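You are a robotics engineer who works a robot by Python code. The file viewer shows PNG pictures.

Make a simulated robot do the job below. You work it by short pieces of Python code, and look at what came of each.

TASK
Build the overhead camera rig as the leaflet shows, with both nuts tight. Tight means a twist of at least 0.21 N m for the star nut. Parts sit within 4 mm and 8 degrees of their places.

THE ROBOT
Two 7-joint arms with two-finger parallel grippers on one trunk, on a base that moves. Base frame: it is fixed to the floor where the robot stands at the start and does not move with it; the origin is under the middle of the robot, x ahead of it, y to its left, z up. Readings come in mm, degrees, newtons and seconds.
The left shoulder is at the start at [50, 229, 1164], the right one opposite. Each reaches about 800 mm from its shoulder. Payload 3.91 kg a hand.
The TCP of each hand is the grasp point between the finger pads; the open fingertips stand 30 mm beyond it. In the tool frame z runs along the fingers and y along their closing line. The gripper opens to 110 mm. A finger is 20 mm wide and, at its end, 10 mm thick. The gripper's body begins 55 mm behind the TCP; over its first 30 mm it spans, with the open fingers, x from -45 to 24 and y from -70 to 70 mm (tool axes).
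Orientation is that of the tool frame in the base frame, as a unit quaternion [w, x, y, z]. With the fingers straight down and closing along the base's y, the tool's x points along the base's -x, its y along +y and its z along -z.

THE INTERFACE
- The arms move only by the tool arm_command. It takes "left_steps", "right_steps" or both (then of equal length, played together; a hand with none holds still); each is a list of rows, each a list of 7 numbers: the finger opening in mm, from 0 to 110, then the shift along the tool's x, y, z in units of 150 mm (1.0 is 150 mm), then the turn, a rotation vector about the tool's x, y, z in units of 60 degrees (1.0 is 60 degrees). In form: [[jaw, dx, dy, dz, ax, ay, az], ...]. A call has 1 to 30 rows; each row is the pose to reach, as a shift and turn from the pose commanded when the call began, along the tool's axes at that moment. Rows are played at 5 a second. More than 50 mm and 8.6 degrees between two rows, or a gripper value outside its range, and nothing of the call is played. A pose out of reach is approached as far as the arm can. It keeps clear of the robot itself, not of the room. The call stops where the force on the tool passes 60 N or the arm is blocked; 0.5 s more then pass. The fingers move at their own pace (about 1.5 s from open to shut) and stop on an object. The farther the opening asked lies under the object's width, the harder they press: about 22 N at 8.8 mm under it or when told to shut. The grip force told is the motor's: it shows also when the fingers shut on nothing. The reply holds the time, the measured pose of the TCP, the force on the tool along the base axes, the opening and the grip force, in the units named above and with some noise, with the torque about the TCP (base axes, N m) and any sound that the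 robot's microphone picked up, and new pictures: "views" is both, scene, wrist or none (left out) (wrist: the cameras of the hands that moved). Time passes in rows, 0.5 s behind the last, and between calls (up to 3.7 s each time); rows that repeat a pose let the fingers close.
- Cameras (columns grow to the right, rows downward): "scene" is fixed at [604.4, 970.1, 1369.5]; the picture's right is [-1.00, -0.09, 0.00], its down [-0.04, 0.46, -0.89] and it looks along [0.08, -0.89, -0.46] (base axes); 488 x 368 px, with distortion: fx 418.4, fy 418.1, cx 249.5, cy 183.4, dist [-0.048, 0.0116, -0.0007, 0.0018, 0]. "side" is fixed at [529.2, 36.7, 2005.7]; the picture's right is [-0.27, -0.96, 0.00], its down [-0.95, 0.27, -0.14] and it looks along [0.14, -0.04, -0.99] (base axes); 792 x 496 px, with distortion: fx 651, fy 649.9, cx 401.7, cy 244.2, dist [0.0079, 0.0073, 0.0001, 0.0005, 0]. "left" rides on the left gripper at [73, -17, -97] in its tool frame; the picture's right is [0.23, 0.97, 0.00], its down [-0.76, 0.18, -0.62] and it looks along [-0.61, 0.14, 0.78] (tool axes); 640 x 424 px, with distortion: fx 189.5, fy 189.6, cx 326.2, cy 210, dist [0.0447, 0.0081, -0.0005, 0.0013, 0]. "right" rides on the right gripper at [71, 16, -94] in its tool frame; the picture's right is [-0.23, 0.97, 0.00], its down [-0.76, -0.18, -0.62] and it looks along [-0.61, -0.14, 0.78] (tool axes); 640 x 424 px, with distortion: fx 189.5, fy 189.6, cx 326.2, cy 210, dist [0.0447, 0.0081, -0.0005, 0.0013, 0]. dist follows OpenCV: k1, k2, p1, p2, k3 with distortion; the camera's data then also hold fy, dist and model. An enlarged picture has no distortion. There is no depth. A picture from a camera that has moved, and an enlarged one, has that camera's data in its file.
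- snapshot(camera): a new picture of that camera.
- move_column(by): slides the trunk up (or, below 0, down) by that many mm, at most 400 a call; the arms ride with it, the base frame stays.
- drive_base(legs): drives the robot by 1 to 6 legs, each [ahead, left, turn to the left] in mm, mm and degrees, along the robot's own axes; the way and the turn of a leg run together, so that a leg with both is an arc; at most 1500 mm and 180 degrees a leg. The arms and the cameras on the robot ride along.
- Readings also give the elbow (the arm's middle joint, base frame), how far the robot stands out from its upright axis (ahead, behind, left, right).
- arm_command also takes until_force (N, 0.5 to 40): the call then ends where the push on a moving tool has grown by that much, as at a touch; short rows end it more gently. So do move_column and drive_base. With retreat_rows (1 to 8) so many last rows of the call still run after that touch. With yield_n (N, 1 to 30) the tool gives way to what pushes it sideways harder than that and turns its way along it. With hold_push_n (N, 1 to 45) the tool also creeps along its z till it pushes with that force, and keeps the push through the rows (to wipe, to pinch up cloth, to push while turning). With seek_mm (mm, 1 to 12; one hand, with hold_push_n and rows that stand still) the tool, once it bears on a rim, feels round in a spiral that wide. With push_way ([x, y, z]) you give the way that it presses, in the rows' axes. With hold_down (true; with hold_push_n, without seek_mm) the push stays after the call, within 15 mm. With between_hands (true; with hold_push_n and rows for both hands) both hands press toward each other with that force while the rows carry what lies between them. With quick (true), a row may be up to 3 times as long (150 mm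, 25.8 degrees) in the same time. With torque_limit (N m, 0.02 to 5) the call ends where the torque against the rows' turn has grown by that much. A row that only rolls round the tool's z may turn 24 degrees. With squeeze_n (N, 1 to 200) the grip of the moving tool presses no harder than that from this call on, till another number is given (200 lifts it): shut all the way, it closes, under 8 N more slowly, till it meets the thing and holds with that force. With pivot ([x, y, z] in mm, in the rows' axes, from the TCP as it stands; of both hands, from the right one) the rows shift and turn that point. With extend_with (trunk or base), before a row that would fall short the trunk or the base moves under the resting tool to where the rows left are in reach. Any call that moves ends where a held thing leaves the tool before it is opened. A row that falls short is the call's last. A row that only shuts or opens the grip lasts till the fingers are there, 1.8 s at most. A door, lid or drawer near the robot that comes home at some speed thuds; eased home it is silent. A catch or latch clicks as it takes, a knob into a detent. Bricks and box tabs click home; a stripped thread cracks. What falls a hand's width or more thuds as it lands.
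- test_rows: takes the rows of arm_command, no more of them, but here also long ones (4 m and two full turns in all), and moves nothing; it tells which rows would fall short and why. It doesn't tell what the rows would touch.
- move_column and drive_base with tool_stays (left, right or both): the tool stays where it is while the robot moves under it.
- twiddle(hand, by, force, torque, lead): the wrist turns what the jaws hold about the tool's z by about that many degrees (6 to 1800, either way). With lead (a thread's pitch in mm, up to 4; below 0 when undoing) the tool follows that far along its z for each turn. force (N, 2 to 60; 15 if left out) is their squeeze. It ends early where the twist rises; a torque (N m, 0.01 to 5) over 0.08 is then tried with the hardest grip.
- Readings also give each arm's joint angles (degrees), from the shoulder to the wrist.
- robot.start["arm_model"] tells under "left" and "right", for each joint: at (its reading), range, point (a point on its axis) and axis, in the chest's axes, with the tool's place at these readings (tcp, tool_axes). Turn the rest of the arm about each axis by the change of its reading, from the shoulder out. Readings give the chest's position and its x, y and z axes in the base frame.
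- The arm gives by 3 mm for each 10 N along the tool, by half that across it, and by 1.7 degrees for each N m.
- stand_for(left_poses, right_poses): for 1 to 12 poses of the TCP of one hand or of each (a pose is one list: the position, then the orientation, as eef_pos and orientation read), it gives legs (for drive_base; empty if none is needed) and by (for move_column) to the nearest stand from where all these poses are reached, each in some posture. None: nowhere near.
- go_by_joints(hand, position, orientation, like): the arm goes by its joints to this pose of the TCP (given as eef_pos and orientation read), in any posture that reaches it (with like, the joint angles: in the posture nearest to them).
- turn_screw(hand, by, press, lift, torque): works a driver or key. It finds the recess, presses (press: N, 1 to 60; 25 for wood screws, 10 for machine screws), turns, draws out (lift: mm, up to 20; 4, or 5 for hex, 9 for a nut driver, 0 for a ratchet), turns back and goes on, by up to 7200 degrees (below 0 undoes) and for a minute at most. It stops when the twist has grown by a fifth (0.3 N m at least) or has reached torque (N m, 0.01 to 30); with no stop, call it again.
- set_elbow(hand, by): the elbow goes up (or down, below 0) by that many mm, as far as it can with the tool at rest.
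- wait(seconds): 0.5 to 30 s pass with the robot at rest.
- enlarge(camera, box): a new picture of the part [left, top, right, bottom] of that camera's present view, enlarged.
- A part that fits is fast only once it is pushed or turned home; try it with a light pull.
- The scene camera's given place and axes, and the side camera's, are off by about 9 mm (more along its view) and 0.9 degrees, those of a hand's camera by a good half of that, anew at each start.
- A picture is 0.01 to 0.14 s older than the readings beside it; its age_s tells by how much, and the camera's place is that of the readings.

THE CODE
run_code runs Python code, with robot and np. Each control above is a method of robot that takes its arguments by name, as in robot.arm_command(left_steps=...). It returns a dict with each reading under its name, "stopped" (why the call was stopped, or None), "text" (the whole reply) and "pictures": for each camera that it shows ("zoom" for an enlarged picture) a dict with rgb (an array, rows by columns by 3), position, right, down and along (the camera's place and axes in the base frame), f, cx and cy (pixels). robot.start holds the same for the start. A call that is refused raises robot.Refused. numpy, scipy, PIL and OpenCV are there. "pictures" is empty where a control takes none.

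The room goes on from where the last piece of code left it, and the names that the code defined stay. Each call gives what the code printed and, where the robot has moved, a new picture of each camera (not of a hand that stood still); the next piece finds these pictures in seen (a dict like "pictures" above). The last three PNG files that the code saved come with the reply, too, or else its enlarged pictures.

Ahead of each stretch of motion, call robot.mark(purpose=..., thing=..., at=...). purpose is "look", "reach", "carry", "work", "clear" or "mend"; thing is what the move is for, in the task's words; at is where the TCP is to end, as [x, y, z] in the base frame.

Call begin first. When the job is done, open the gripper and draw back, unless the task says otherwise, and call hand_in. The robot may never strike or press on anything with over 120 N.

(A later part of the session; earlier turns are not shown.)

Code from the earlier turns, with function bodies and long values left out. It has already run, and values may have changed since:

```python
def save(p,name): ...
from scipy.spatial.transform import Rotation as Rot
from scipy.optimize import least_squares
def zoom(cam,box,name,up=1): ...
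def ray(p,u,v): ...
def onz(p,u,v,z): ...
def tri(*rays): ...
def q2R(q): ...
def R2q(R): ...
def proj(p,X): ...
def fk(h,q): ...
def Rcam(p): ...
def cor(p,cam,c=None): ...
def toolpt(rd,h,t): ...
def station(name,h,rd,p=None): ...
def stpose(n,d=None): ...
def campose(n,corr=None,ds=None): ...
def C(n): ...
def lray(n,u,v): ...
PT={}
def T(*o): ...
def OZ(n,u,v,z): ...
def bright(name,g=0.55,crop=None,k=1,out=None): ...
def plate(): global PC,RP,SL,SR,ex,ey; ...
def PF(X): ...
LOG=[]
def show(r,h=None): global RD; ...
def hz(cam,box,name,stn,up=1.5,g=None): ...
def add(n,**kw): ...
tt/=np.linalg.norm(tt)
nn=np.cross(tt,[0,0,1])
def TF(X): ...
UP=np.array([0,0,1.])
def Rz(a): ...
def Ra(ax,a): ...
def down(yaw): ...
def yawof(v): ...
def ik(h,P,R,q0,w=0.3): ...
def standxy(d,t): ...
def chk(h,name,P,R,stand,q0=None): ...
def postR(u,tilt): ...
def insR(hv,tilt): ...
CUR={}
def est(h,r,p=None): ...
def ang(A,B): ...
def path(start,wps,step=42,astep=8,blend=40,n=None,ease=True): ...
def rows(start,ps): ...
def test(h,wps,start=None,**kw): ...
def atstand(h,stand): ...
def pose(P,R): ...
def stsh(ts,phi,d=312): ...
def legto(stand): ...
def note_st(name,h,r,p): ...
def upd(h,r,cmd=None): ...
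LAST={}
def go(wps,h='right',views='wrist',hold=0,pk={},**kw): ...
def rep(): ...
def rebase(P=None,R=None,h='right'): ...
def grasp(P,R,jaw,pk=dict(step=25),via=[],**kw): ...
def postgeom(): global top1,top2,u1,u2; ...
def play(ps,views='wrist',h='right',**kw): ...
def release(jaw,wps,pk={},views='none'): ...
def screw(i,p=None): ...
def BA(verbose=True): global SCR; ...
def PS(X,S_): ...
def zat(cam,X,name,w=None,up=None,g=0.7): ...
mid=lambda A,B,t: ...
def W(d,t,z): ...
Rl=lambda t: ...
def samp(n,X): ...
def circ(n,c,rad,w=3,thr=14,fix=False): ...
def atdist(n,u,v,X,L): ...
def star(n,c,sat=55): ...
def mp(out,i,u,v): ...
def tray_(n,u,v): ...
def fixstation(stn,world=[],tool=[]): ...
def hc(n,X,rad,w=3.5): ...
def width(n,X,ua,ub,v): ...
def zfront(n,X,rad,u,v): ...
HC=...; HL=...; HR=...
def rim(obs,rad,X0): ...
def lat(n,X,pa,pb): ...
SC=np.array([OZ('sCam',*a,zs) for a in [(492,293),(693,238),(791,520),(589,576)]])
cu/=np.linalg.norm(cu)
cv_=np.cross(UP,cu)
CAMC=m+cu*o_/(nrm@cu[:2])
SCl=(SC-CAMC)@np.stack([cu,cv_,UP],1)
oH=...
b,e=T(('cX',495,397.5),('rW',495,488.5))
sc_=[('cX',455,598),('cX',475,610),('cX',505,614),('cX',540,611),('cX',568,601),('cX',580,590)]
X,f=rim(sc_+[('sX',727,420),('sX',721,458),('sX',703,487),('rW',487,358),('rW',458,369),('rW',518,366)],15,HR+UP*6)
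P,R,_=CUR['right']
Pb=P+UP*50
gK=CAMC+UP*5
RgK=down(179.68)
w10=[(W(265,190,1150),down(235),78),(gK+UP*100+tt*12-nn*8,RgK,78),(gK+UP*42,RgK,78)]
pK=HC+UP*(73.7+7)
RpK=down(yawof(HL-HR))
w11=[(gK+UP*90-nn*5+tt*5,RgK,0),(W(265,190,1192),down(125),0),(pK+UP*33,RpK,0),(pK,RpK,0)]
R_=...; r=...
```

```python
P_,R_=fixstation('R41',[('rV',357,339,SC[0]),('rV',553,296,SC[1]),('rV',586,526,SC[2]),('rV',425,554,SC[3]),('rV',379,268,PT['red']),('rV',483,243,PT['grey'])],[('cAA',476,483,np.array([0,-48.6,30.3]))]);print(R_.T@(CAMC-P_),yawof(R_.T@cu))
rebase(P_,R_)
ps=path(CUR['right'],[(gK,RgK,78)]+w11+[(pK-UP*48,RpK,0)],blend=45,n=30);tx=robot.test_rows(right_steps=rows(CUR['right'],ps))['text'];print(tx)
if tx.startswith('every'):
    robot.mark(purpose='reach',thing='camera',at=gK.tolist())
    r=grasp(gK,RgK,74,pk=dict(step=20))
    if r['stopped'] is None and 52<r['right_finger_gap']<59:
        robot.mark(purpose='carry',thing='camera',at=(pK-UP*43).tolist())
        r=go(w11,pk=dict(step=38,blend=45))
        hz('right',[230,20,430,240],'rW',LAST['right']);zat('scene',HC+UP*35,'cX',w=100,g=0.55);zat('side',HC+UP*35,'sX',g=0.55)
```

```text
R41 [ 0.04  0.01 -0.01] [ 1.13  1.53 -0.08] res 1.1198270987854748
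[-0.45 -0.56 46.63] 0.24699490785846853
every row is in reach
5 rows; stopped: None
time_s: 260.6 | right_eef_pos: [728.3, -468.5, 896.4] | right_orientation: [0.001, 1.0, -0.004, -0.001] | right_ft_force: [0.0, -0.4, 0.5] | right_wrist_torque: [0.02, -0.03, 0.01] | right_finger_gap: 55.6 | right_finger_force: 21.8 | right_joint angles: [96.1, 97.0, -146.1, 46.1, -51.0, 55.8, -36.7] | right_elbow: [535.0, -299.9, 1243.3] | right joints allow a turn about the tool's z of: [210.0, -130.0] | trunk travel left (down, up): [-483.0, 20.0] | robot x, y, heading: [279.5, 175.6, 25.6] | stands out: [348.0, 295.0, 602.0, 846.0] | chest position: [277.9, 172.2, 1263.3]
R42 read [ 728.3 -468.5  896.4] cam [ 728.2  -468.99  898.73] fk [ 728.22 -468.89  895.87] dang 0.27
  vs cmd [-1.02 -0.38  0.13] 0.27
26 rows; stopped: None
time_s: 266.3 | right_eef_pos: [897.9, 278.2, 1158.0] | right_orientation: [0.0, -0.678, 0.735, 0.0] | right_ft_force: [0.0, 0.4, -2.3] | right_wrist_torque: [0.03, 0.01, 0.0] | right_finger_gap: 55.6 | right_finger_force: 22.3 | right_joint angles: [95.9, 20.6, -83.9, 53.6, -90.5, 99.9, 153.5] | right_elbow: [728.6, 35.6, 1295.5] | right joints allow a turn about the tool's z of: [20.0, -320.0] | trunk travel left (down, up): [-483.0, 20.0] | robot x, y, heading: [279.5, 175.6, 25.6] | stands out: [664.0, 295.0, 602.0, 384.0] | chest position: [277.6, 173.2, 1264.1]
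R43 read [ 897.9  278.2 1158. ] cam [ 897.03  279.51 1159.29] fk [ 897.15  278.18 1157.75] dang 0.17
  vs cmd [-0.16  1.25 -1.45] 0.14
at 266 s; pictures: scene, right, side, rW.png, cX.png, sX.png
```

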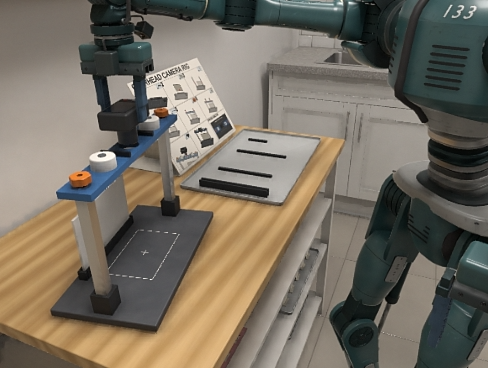

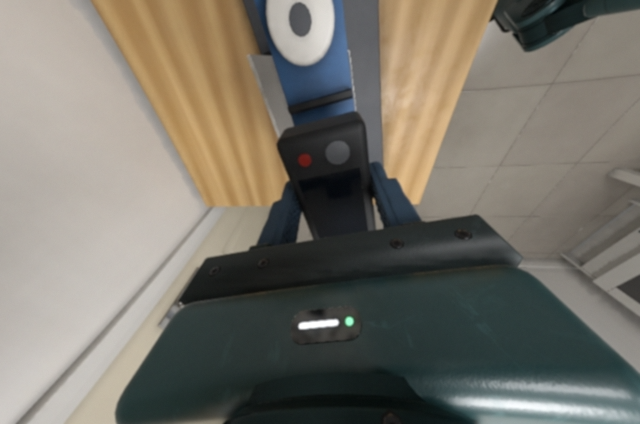

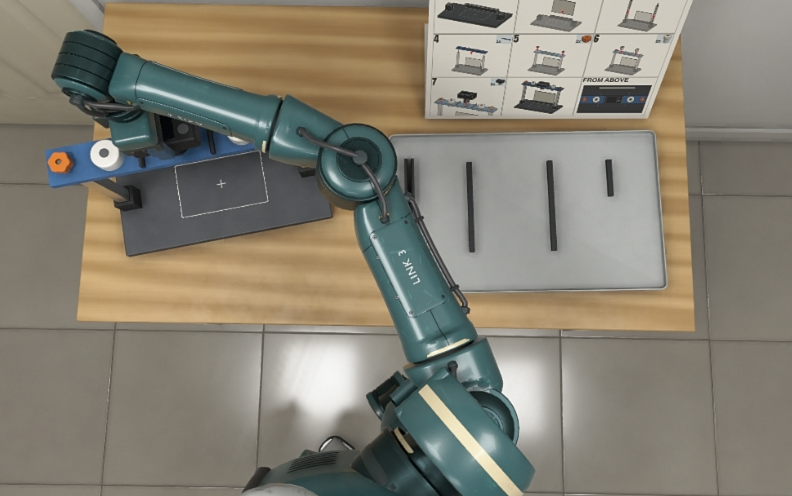

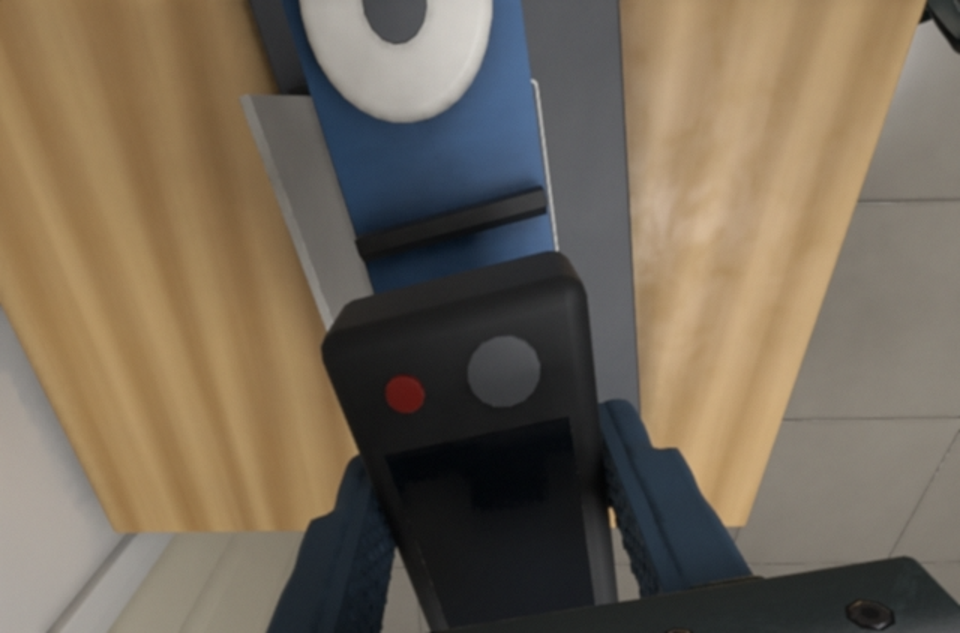

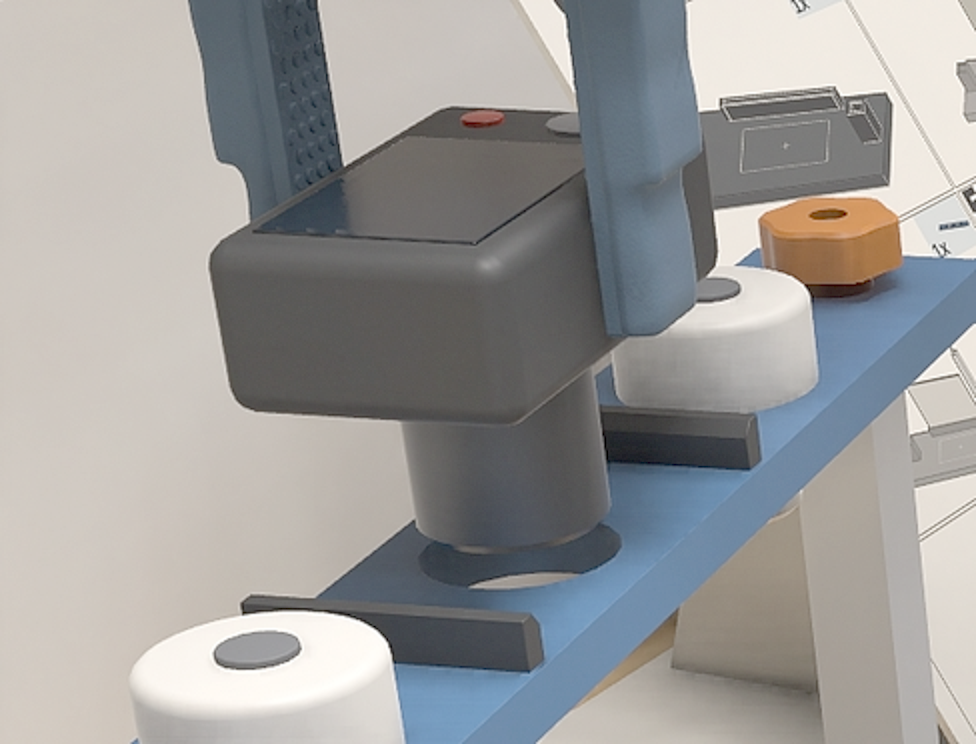

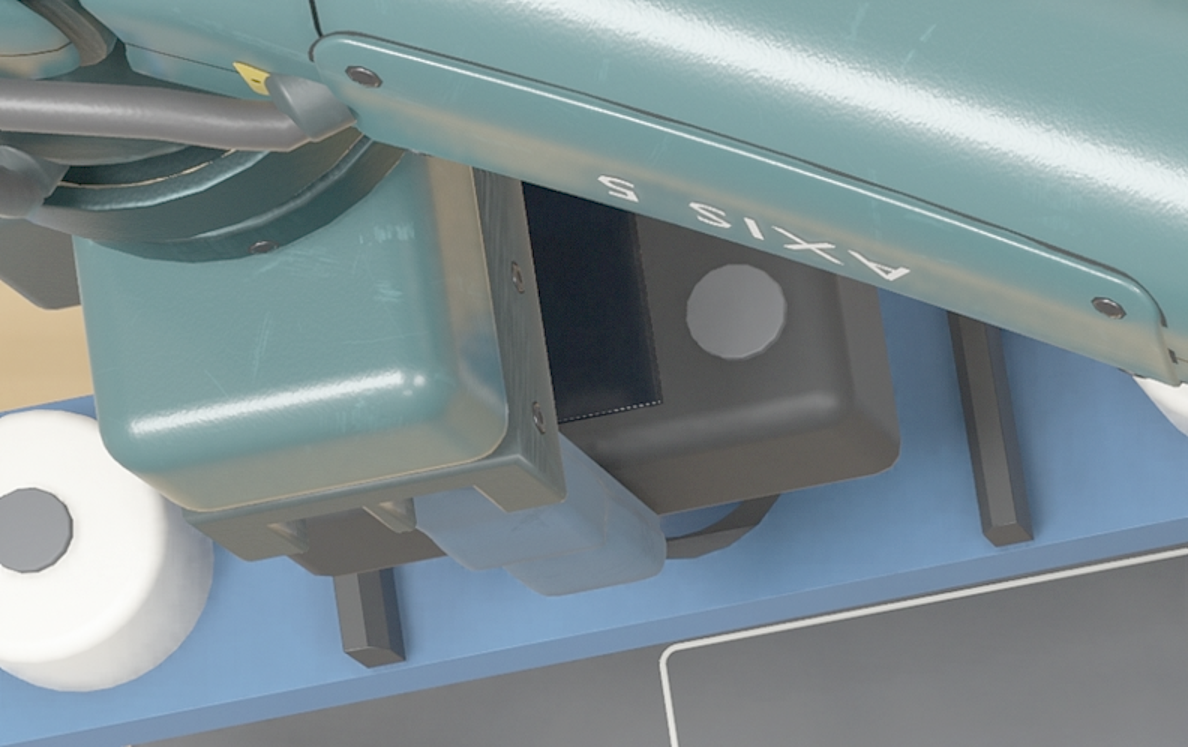

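```python
Bm=np.stack([cu,cv_,UP],1);MP={**{i:SCl[i] for i in range(4)},'red':Bm.T@(OZ('sCam',516,217,893)-CAMC),'grey':Bm.T@(OZ('sCam',617,189.5,893)-CAMC)};print(MP)
ob=[('cX',482,117.5,'red'),('cX',400,136,0),('cX',254,231,3),('cX',474,242,2),('sX',735,310.5,'grey'),('sX',661,402,1)]
bd=(HL-HR)/np.linalg.norm(HL-HR);Rt=Rz(yawof(-bd))
def f(x):
    R=Rot.from_rotvec(x[3:]).as_matrix()@Rt;r=[x[3:5]/0.004]
    for n,u,v,k in ob: o,d=ray(C(n),u,v);r.append(np.cross(x[:3]+R@MP[k]-o,d)/0.3)
    return np.concatenate(r)
s=least_squares(f,np.r_[HC+UP*74,0,0,0]);Rk=Rot.from_rotvec(s.x[3:]).as_matrix()@Rt
lens=s.x[:3]-Rk[:,2]*68.5;print('top',s.x[:3]-HC,np.degrees(s.x[3:]),'lens',lens-HC,np.abs(s.fun).max())
print(lat('cX',HC,(415,515),(609,495)),'hole',lat('cX',HC,(418,562),(622,542)))
```

```text
{0: array([19.8 , 20.86,  0.  ]), 1: array([ 19.89, -20.86,   0.  ]), 2: array([-39.47, -20.83,   0.  ]), 3: array([-39.6 ,  20.83,   0.  ]), 'red': array([33.16, 11.62,  0.56]), 'grey': array([33.18, -9.37,  0.56])}
top [ 0.87 -0.12 74.39] [ 0.03 -0.12  0.16] lens [ 1.01 -0.08  5.89] 2.931762776899518
(array([0.93, 0.37]), np.float64(0.5424734772983157), [np.float64(18.392991936345368), np.float64(-17.308044981748736)]) hole (array([0.93, 0.37]), np.float64(0.311493668425598), [np.float64(19.178246315573404), np.float64(-18.555258978722208)])
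at 266 s; pictures: none, as the robot has not moved
```

```python
P,R,_=CUR['right'];P=P+np.array([-0.5,0.0,0])
robot.mark(purpose='carry',thing='camera',at=(P-UP*42).tolist())
r=play([(P-UP*z,R,0) for z in [2.5,5,7.5,11,16,21,26,30,33,36,39,42,44.5,47,49]],until_force=8)
zat('scene',HC+UP*20,'cX',w=100,g=0.55);zat('side',HC+UP*25,'sX',g=0.55)
```

```text
15 rows; stopped: stopped in row 15 (right hand): the force on the tool changed by as much as was asked; the commanded pose now lies on the row's line, as far along as the tool got
time_s: 269.8 | right_eef_pos: [897.5, 277.5, 1115.5] | right_orientation: [0.0, -0.678, 0.735, 0.0] | right_ft_force: [-0.4, 0.0, -2.6] | right_wrist_torque: [0.0, -0.01, 0.0] | right_finger_gap: 55.6 | right_finger_force: 22.2 | right_joint angles: [92.0, 21.7, -84.8, 55.7, -91.8, 95.9, 154.2] | right_elbow: [730.4, 30.4, 1276.3] | right joints allow a turn about the tool's z of: [10.0, -320.0] | trunk travel left (down, up): [-484.0, 19.0] | robot x, y, heading: [279.5, 175.7, 25.6] | stands out: [664.0, 295.0, 602.0, 390.0] | chest position: [277.4, 173.1, 1264.0] | stopped in row 15 (right hand): the force on the tool changed by as much as was asked; the commanded pose now lies on the row's line, as far along as the tool got
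R44 read [ 897.5  277.5 1115.5] cam [ 898.61  277.49 1118.23] fk [ 897.35  277.99 1116.5 ] dang 0.14
at 270 s; pictures: scene, right, side, cX.png, sX.png
```

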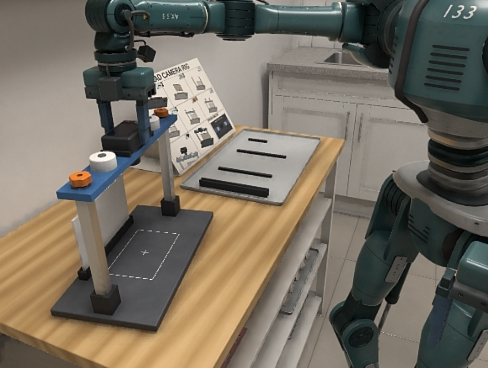

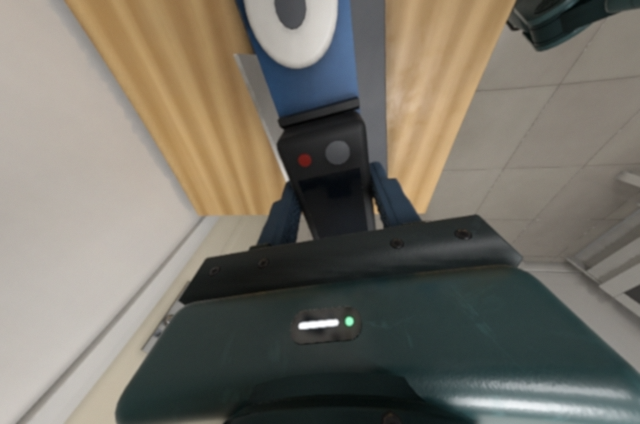

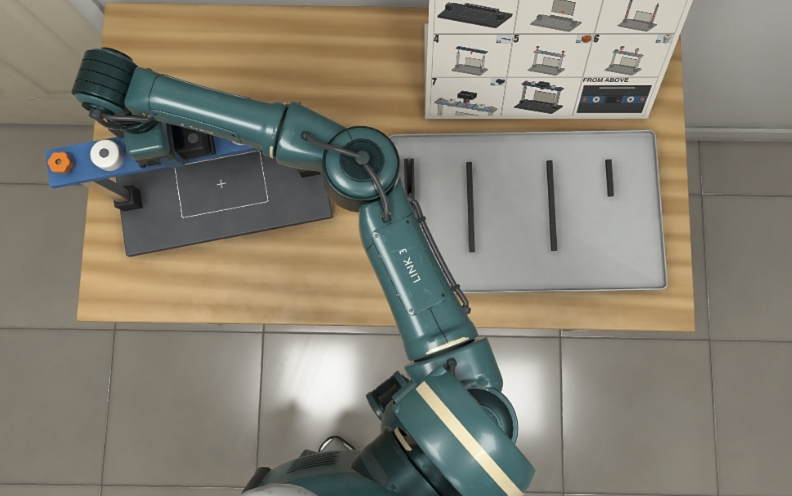

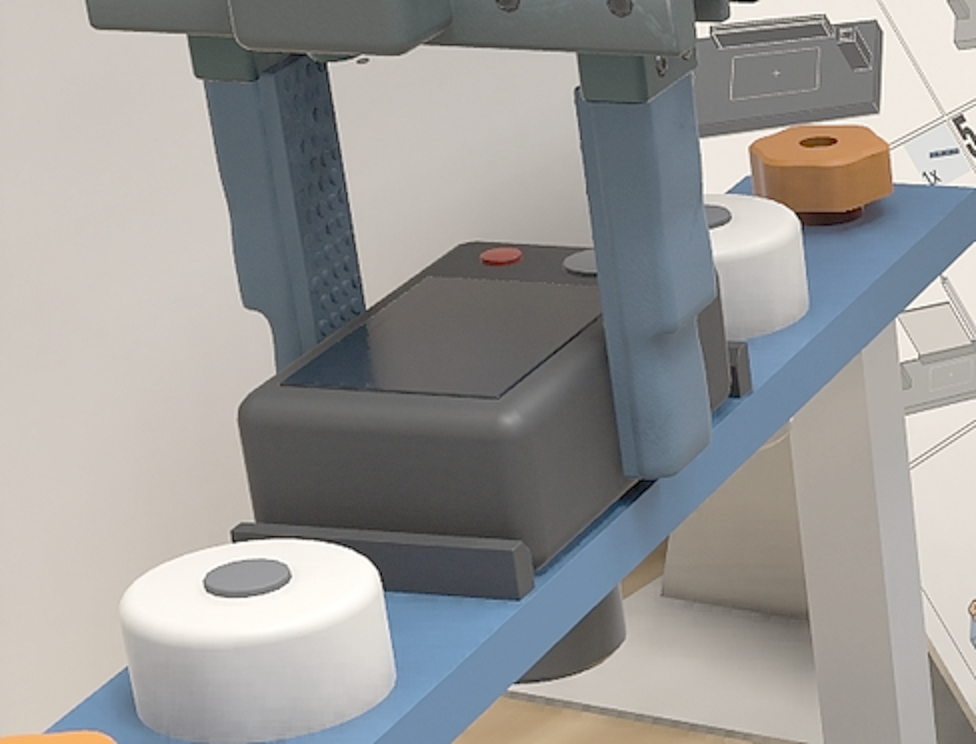

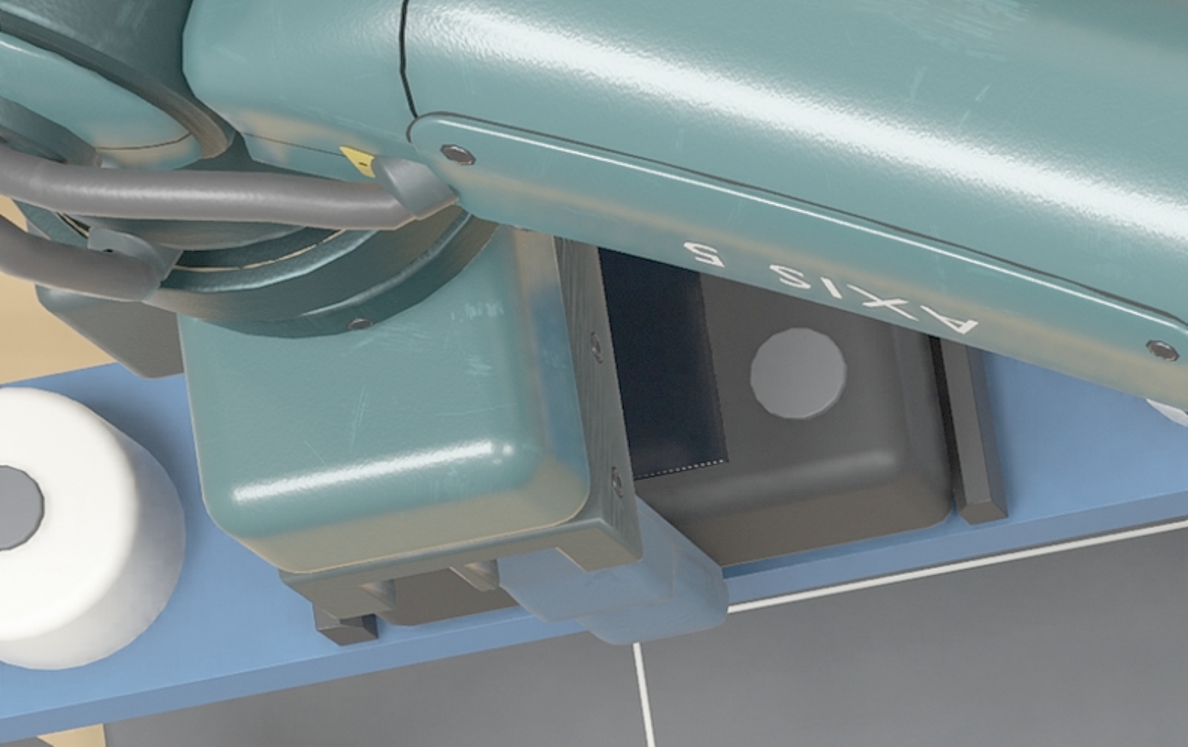

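```python
P,R,_=CUR['right'];Pe=W(110,170,1165);wf=[(P+UP*75,R,74),(Pe,down(115),74)]
test('right',wf,blend=30)
robot.mark(purpose='clear',thing='camera',at=Pe.tolist())
r=release(74,wf,pk=dict(blend=30,step=38))
zoom('side',[35,85,345,270],'sFin',1.5);bright('sFin',0.7);zoom('scene',[40,95,195,210],'cFin',2);bright('cFin',0.7);zoom('scene',[40,180,230,335],'cFin2',2);bright('cFin2',0.7)
```

```text
test right every row is in reach
15 rows; stopped: None
time_s: 273.7 | right_eef_pos: [654.8, -22.3, 1165.6] | right_orientation: [-0.002, 0.844, -0.537, 0.0] | right_ft_force: [0.6, 0.7, -0.3] | right_wrist_torque: [0.01, -0.03, 0.0] | right_finger_gap: 73.8 | right_finger_force: 0.1 | right_joint angles: [98.6, 94.0, -75.1, 139.4, -72.1, 105.3, 138.4] | right_elbow: [554.2, -293.8, 1267.2] | right joints allow a turn about the tool's z of: [30.0, -310.0] | trunk travel left (down, up): [-484.0, 19.0] | robot x, y, heading: [279.5, 175.7, 25.6] | stands out: [348.0, 295.0, 602.0, 603.0] | chest position: [277.2, 173.0, 1264.2]
  vs cmd [-1.6  -1.09  0.6 ] 0.24
at 274 s; pictures: scene, right, side, sFin.png, cFin.png, cFin2.png
```

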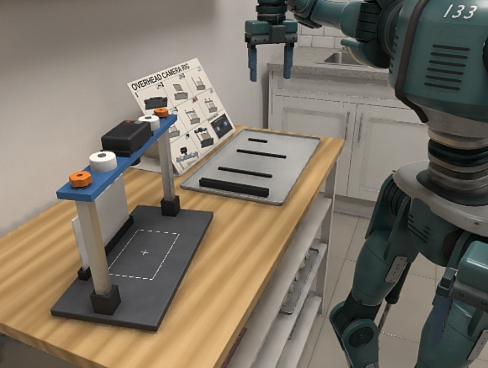

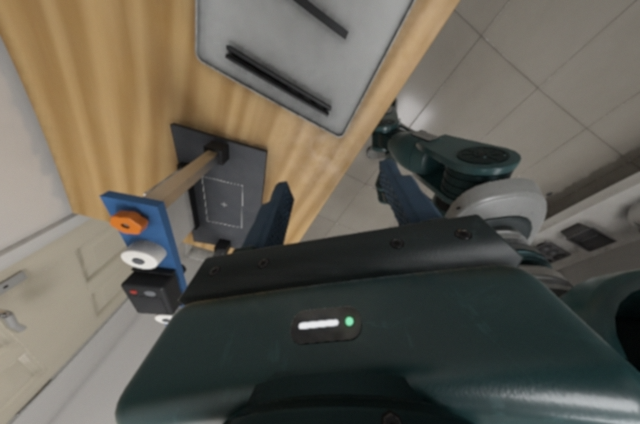

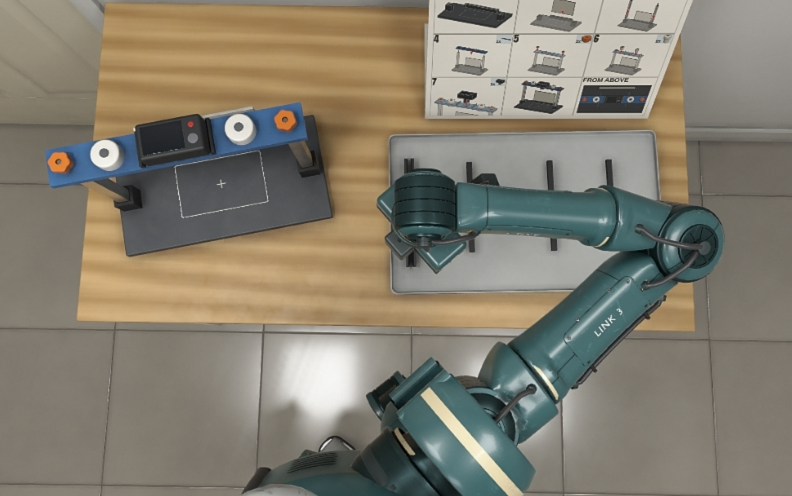

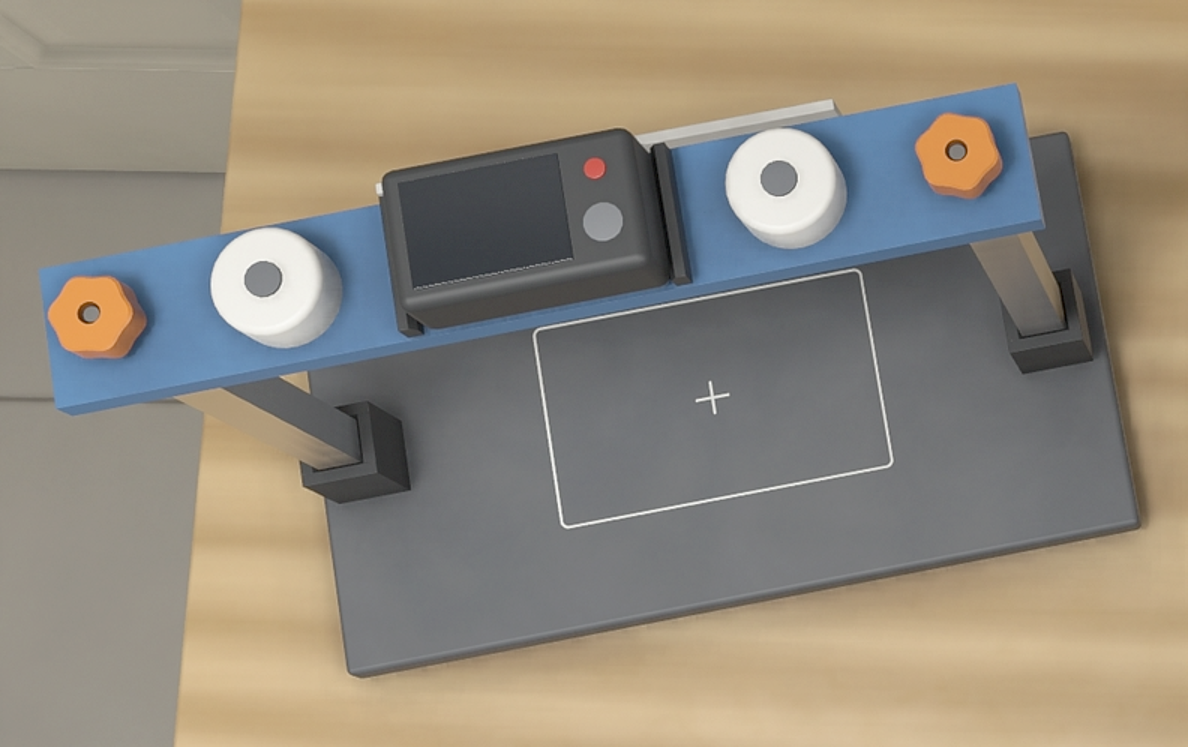

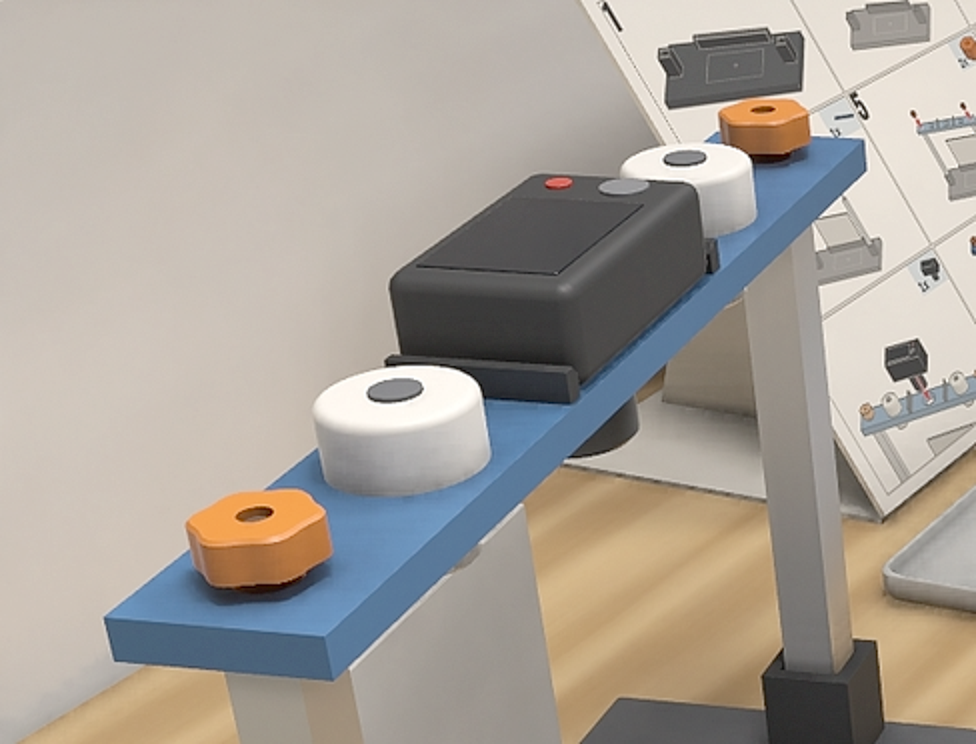

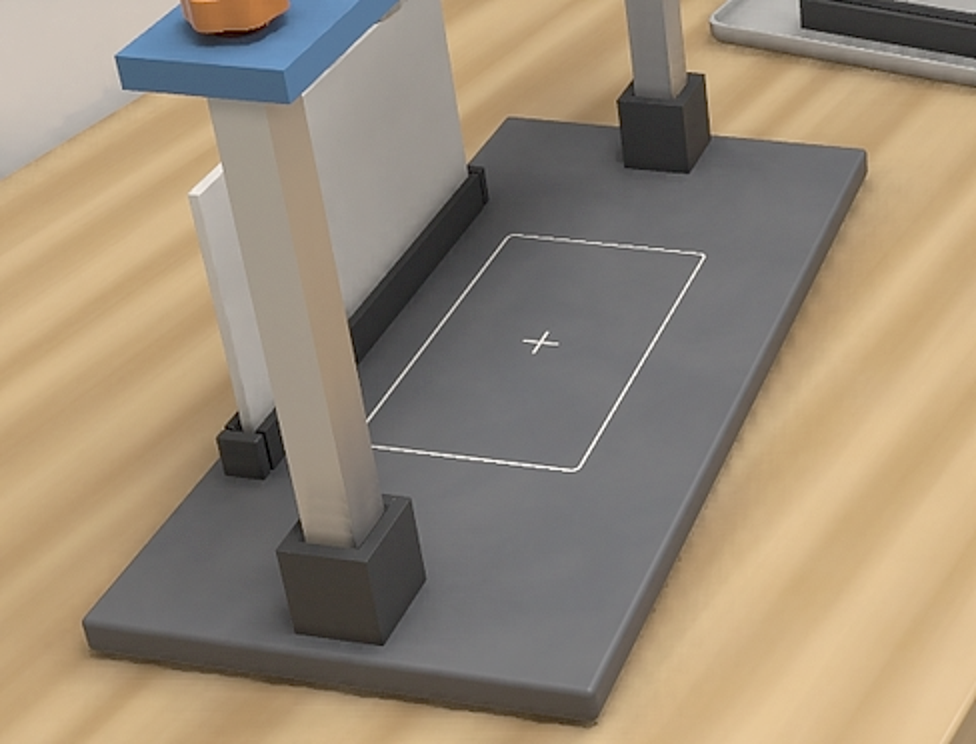

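```python
for k,(a,b_) in dict(nutL=((89.5,313),(254,514)),nutR=((956.5,150.5),(764,109.5)),lampL=((262,278.5),(394.5,388.5)),lampR=((778.5,178),(685,157)),red=((594.5,168),(558,182.5)),grey=((602.5,221),(623.5,186)),scrA=((413,289),(557,274)),scrB=((398,183),(417,265)),cardR=((834,108),(524,505))).items():
    X,e=T(('sFin',*a),('cFin',*b_));print(k,PF(X),e)
print('cross',PF(T(('sFin',712.5,397.5),('cFin2',541,342.5))[0]))
print([l['text'] for l in LOG if 'sound' in l['text'].lower() or 'heard' in l['text'].lower()])
```

```text
nutL [  0.11 164.69 258.67] [0.4, 0.4]
nutR [  -0.16 -165.2   258.7 ] [0.1, 0.1]
lampL [ -0.91  97.61 263.03] [0.2, 0.2]
lampR [  0.61 -98.09 262.81] [0.2, 0.2]
red [ 13.12 -33.75 274.63] [0.3, 0.3]
grey [ -7.86 -33.78 274.74] [0.2, 0.2]
scrA [-20.05  38.8  274.13] [0.1, 0.1]
scrB [ 21.52  38.87 274.15] [0.2, 0.2]
cardR [  78.81 -101.21  129.18] [0.0, 0.0]
cross [ 0.09 -0.01 -0.02]
[]
at 274 s; pictures: none, as the robot has not moved
```

Request:
hand_in()

```text
Handed in.
```

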